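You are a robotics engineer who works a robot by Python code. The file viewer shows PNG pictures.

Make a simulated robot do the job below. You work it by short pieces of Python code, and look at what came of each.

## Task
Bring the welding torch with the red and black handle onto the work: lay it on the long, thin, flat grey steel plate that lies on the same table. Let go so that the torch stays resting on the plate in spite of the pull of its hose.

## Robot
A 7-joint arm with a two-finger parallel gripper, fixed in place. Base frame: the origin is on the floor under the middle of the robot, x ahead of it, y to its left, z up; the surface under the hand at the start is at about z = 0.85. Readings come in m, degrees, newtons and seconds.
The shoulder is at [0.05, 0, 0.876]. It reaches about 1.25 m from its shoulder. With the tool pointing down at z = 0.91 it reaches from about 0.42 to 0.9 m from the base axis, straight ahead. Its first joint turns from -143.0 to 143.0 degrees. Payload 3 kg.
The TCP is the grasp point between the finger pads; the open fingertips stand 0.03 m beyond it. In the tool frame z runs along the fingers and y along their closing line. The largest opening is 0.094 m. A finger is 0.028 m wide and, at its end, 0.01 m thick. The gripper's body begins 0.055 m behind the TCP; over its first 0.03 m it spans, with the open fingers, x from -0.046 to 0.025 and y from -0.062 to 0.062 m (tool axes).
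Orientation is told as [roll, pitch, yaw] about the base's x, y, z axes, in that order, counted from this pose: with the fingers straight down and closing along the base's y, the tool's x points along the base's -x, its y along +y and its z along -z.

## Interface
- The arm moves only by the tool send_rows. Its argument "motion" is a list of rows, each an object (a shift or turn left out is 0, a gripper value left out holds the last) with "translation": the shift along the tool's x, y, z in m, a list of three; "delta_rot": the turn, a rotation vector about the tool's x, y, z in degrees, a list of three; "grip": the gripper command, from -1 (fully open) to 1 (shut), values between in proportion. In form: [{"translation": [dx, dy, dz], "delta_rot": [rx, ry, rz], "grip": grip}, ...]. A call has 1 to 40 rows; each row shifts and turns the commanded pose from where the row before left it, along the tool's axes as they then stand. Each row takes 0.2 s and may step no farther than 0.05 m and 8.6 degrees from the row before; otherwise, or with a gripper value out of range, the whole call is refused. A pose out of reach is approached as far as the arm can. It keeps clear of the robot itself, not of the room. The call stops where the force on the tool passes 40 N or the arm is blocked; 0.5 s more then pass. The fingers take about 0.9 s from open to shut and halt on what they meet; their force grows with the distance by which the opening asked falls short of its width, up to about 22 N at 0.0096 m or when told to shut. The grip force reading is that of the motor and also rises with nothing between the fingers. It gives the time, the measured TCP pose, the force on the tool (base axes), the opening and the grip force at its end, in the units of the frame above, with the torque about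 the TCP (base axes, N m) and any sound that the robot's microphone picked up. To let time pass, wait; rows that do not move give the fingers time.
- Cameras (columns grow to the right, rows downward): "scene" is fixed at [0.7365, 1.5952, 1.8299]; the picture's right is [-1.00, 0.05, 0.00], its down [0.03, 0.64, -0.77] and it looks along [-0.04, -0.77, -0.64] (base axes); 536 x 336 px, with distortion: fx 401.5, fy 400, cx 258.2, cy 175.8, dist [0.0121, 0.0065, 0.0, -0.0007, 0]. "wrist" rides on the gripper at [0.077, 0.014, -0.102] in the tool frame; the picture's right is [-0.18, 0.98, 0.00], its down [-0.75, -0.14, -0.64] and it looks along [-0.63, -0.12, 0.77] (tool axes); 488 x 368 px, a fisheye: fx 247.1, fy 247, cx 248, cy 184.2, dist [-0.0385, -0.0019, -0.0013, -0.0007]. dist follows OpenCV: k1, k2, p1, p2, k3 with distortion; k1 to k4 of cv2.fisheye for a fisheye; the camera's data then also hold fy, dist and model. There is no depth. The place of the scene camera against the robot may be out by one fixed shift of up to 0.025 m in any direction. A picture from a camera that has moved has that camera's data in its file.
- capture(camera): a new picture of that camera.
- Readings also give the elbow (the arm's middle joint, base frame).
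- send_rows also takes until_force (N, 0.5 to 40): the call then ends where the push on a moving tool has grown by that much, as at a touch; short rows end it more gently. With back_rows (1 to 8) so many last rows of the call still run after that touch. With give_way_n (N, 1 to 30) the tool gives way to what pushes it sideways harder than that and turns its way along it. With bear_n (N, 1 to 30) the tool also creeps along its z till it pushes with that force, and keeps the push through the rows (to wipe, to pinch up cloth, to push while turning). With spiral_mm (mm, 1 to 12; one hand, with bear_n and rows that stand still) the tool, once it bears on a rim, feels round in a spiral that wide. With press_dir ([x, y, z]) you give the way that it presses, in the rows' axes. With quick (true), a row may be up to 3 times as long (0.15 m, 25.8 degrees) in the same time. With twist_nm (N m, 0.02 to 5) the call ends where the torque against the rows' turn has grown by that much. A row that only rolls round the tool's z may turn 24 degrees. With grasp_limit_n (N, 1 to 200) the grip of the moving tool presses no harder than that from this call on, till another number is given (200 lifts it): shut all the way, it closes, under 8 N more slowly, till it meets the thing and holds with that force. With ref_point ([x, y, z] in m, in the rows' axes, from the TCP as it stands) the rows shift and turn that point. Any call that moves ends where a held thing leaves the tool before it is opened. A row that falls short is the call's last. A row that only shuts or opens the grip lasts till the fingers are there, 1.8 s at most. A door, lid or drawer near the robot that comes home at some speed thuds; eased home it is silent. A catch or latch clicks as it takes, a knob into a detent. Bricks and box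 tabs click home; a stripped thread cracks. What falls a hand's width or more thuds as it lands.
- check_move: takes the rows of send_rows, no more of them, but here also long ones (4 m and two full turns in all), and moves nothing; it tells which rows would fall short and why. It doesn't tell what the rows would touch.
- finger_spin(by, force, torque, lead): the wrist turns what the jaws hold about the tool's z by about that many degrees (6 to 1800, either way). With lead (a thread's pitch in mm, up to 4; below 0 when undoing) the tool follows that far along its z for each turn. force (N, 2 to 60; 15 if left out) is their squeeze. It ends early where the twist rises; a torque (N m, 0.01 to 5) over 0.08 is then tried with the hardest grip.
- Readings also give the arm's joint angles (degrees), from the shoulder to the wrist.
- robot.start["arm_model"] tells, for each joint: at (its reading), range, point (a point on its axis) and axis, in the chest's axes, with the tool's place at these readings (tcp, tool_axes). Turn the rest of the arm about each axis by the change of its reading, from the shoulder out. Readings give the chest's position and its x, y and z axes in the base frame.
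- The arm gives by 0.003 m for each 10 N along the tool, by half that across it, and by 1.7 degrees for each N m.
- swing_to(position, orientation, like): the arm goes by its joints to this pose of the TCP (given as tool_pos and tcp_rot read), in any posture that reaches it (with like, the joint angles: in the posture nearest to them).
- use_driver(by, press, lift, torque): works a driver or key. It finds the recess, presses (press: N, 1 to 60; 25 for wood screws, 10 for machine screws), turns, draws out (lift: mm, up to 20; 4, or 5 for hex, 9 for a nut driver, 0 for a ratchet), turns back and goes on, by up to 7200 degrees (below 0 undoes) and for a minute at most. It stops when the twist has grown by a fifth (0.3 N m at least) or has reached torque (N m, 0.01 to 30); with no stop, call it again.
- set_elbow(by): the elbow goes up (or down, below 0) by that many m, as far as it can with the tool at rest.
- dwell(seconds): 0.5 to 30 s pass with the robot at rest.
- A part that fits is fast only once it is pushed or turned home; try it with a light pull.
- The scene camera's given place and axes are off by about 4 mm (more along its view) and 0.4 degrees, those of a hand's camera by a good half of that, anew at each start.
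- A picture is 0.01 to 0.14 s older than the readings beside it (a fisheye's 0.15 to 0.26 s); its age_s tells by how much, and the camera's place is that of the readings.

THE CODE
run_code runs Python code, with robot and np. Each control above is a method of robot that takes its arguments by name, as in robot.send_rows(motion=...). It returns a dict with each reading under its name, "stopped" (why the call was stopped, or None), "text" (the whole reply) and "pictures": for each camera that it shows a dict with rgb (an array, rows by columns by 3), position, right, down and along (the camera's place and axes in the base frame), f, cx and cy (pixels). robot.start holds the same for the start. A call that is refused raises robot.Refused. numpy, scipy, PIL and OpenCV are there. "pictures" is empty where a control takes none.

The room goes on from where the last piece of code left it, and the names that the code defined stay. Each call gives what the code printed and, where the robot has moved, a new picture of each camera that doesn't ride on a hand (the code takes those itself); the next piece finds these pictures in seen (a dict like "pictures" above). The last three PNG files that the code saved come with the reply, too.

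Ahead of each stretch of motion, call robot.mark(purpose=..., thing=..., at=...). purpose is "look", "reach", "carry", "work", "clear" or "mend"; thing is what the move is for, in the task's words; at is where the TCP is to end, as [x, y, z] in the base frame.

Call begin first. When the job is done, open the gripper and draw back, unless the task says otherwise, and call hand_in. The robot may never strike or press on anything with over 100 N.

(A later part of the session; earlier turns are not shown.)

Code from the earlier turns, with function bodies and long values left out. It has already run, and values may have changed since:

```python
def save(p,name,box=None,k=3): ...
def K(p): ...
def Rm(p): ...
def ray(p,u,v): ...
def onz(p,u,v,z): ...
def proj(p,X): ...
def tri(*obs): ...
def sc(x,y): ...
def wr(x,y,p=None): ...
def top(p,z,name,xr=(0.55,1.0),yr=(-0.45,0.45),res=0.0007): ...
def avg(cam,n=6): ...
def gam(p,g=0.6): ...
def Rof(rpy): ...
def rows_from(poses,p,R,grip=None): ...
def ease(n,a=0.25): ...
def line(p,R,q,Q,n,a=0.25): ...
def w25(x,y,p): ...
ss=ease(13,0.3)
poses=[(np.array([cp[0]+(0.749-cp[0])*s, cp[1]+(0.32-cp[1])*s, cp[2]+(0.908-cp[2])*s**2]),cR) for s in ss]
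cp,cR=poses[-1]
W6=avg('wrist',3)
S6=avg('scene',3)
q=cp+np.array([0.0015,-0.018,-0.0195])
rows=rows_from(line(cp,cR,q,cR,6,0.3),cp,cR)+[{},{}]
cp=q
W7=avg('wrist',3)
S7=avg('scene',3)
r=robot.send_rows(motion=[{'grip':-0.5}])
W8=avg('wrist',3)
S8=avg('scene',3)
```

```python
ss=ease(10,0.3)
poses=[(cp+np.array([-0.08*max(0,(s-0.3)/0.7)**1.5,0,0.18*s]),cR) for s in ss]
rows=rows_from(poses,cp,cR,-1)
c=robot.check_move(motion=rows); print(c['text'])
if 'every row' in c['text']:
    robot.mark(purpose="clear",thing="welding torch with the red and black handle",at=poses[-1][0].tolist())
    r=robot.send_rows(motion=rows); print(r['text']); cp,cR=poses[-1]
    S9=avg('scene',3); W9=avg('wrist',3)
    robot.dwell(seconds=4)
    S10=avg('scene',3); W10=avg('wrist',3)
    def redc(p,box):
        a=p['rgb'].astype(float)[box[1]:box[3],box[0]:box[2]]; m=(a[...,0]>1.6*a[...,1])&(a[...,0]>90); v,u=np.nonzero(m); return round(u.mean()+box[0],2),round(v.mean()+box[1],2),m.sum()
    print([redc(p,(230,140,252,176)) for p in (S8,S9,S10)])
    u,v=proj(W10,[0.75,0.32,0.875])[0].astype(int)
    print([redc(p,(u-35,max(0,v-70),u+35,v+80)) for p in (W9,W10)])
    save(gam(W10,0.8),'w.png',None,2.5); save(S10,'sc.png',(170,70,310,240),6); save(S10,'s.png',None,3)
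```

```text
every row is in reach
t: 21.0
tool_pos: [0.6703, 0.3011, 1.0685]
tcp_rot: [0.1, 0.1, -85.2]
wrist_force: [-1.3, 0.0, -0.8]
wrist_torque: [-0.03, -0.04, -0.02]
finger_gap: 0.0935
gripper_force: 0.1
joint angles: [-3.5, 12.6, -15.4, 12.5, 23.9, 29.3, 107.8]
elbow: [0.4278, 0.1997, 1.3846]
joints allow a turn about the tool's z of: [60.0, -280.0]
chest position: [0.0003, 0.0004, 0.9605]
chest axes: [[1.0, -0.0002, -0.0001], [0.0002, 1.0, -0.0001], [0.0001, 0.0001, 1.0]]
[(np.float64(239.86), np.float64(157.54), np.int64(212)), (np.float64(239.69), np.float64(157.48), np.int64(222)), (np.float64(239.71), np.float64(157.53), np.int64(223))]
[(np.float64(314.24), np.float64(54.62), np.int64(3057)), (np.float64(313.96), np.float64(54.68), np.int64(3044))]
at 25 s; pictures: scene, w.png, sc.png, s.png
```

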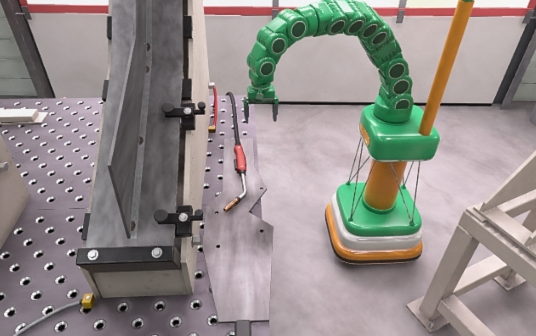

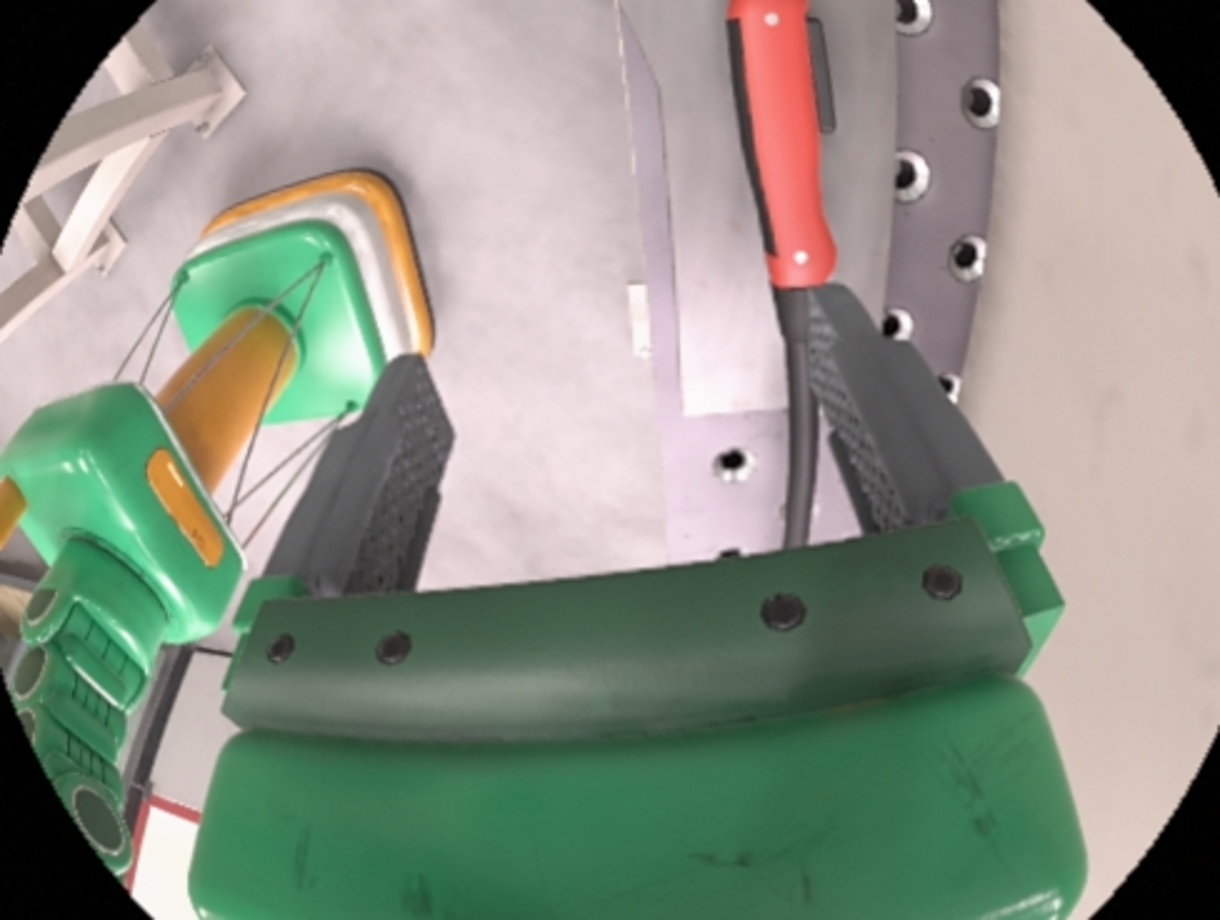

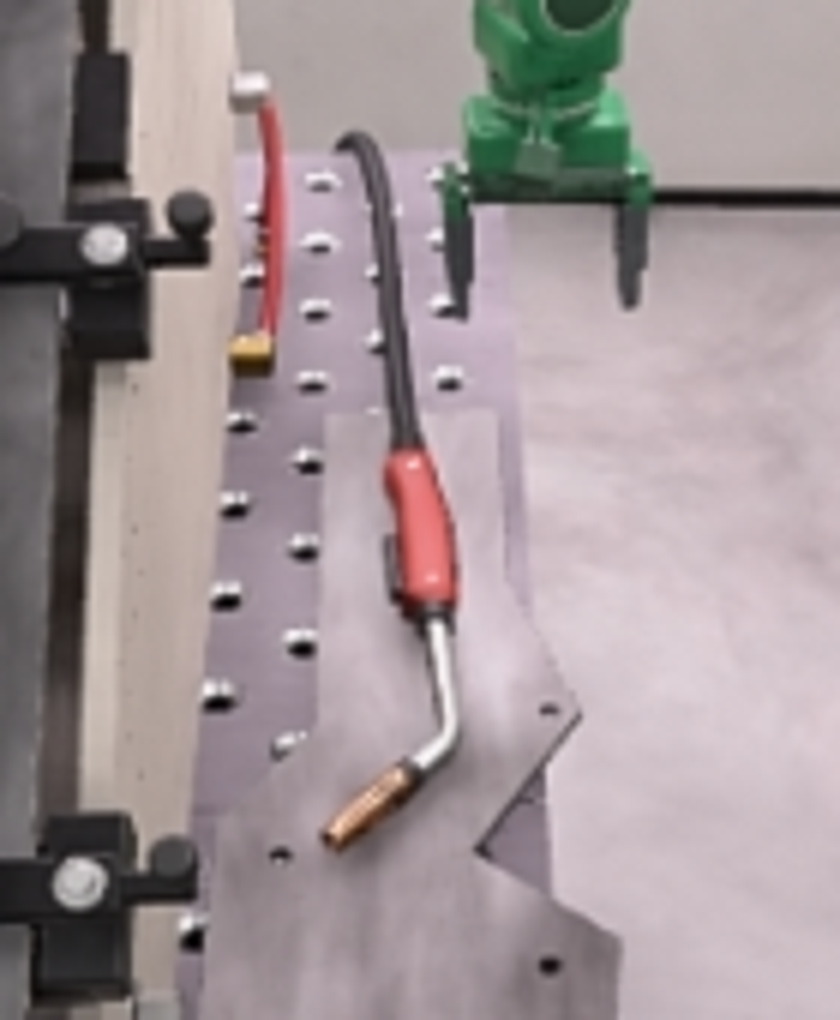

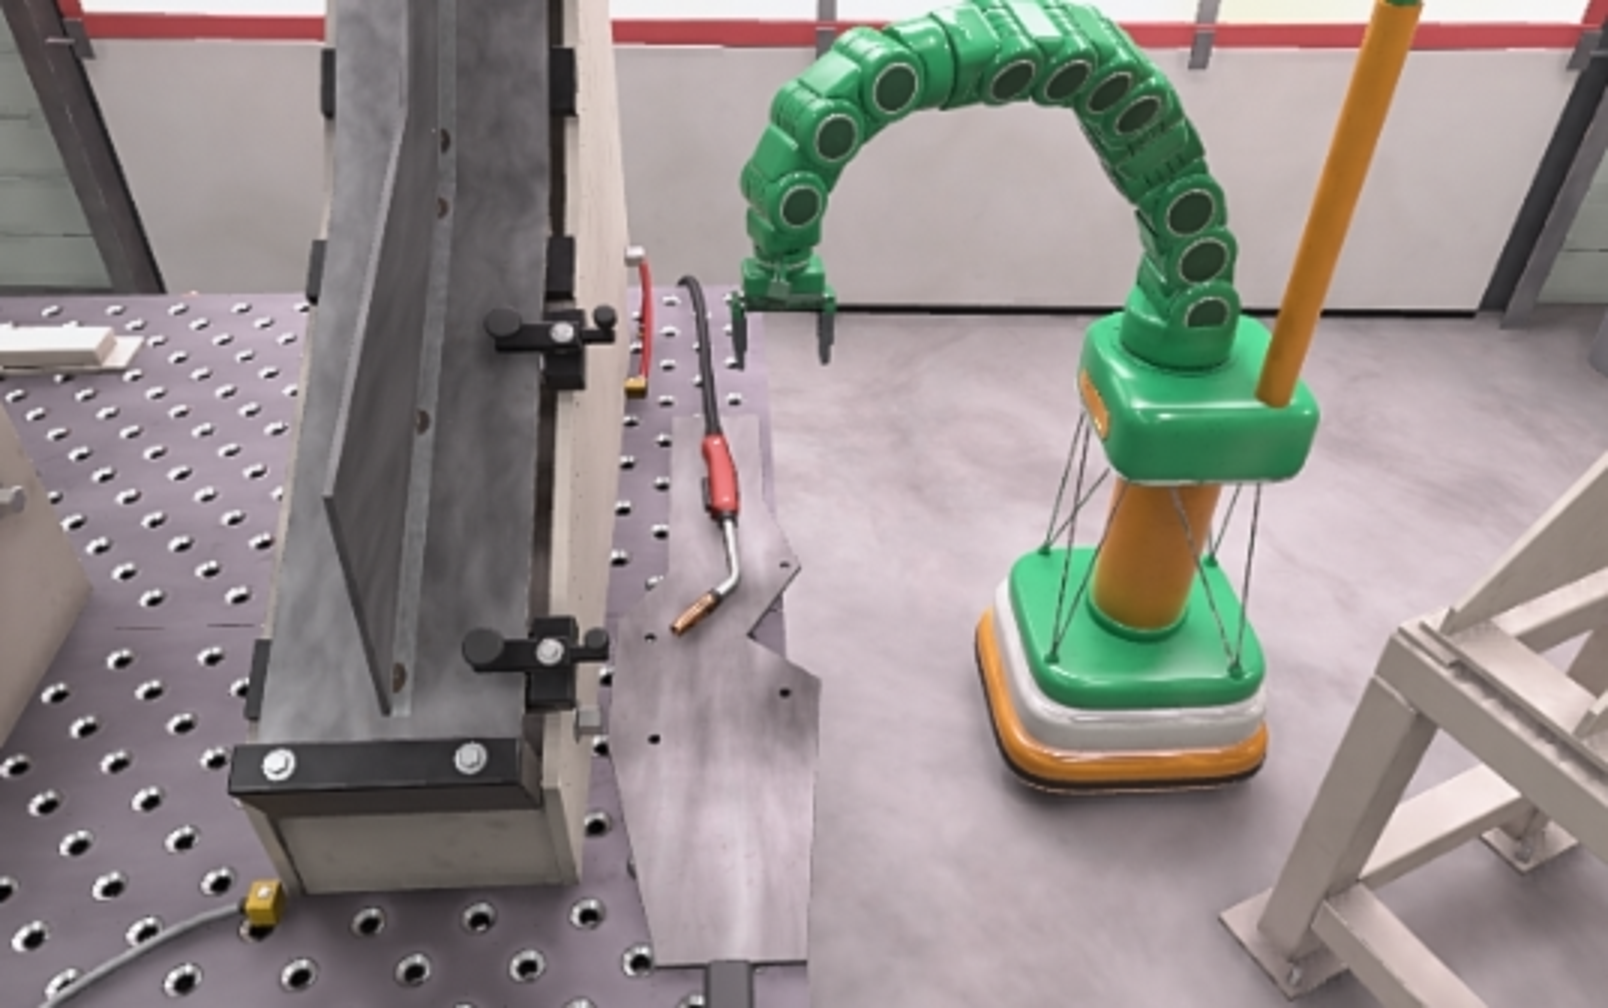

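Request:
hand_in()

```text
Handed in.
```

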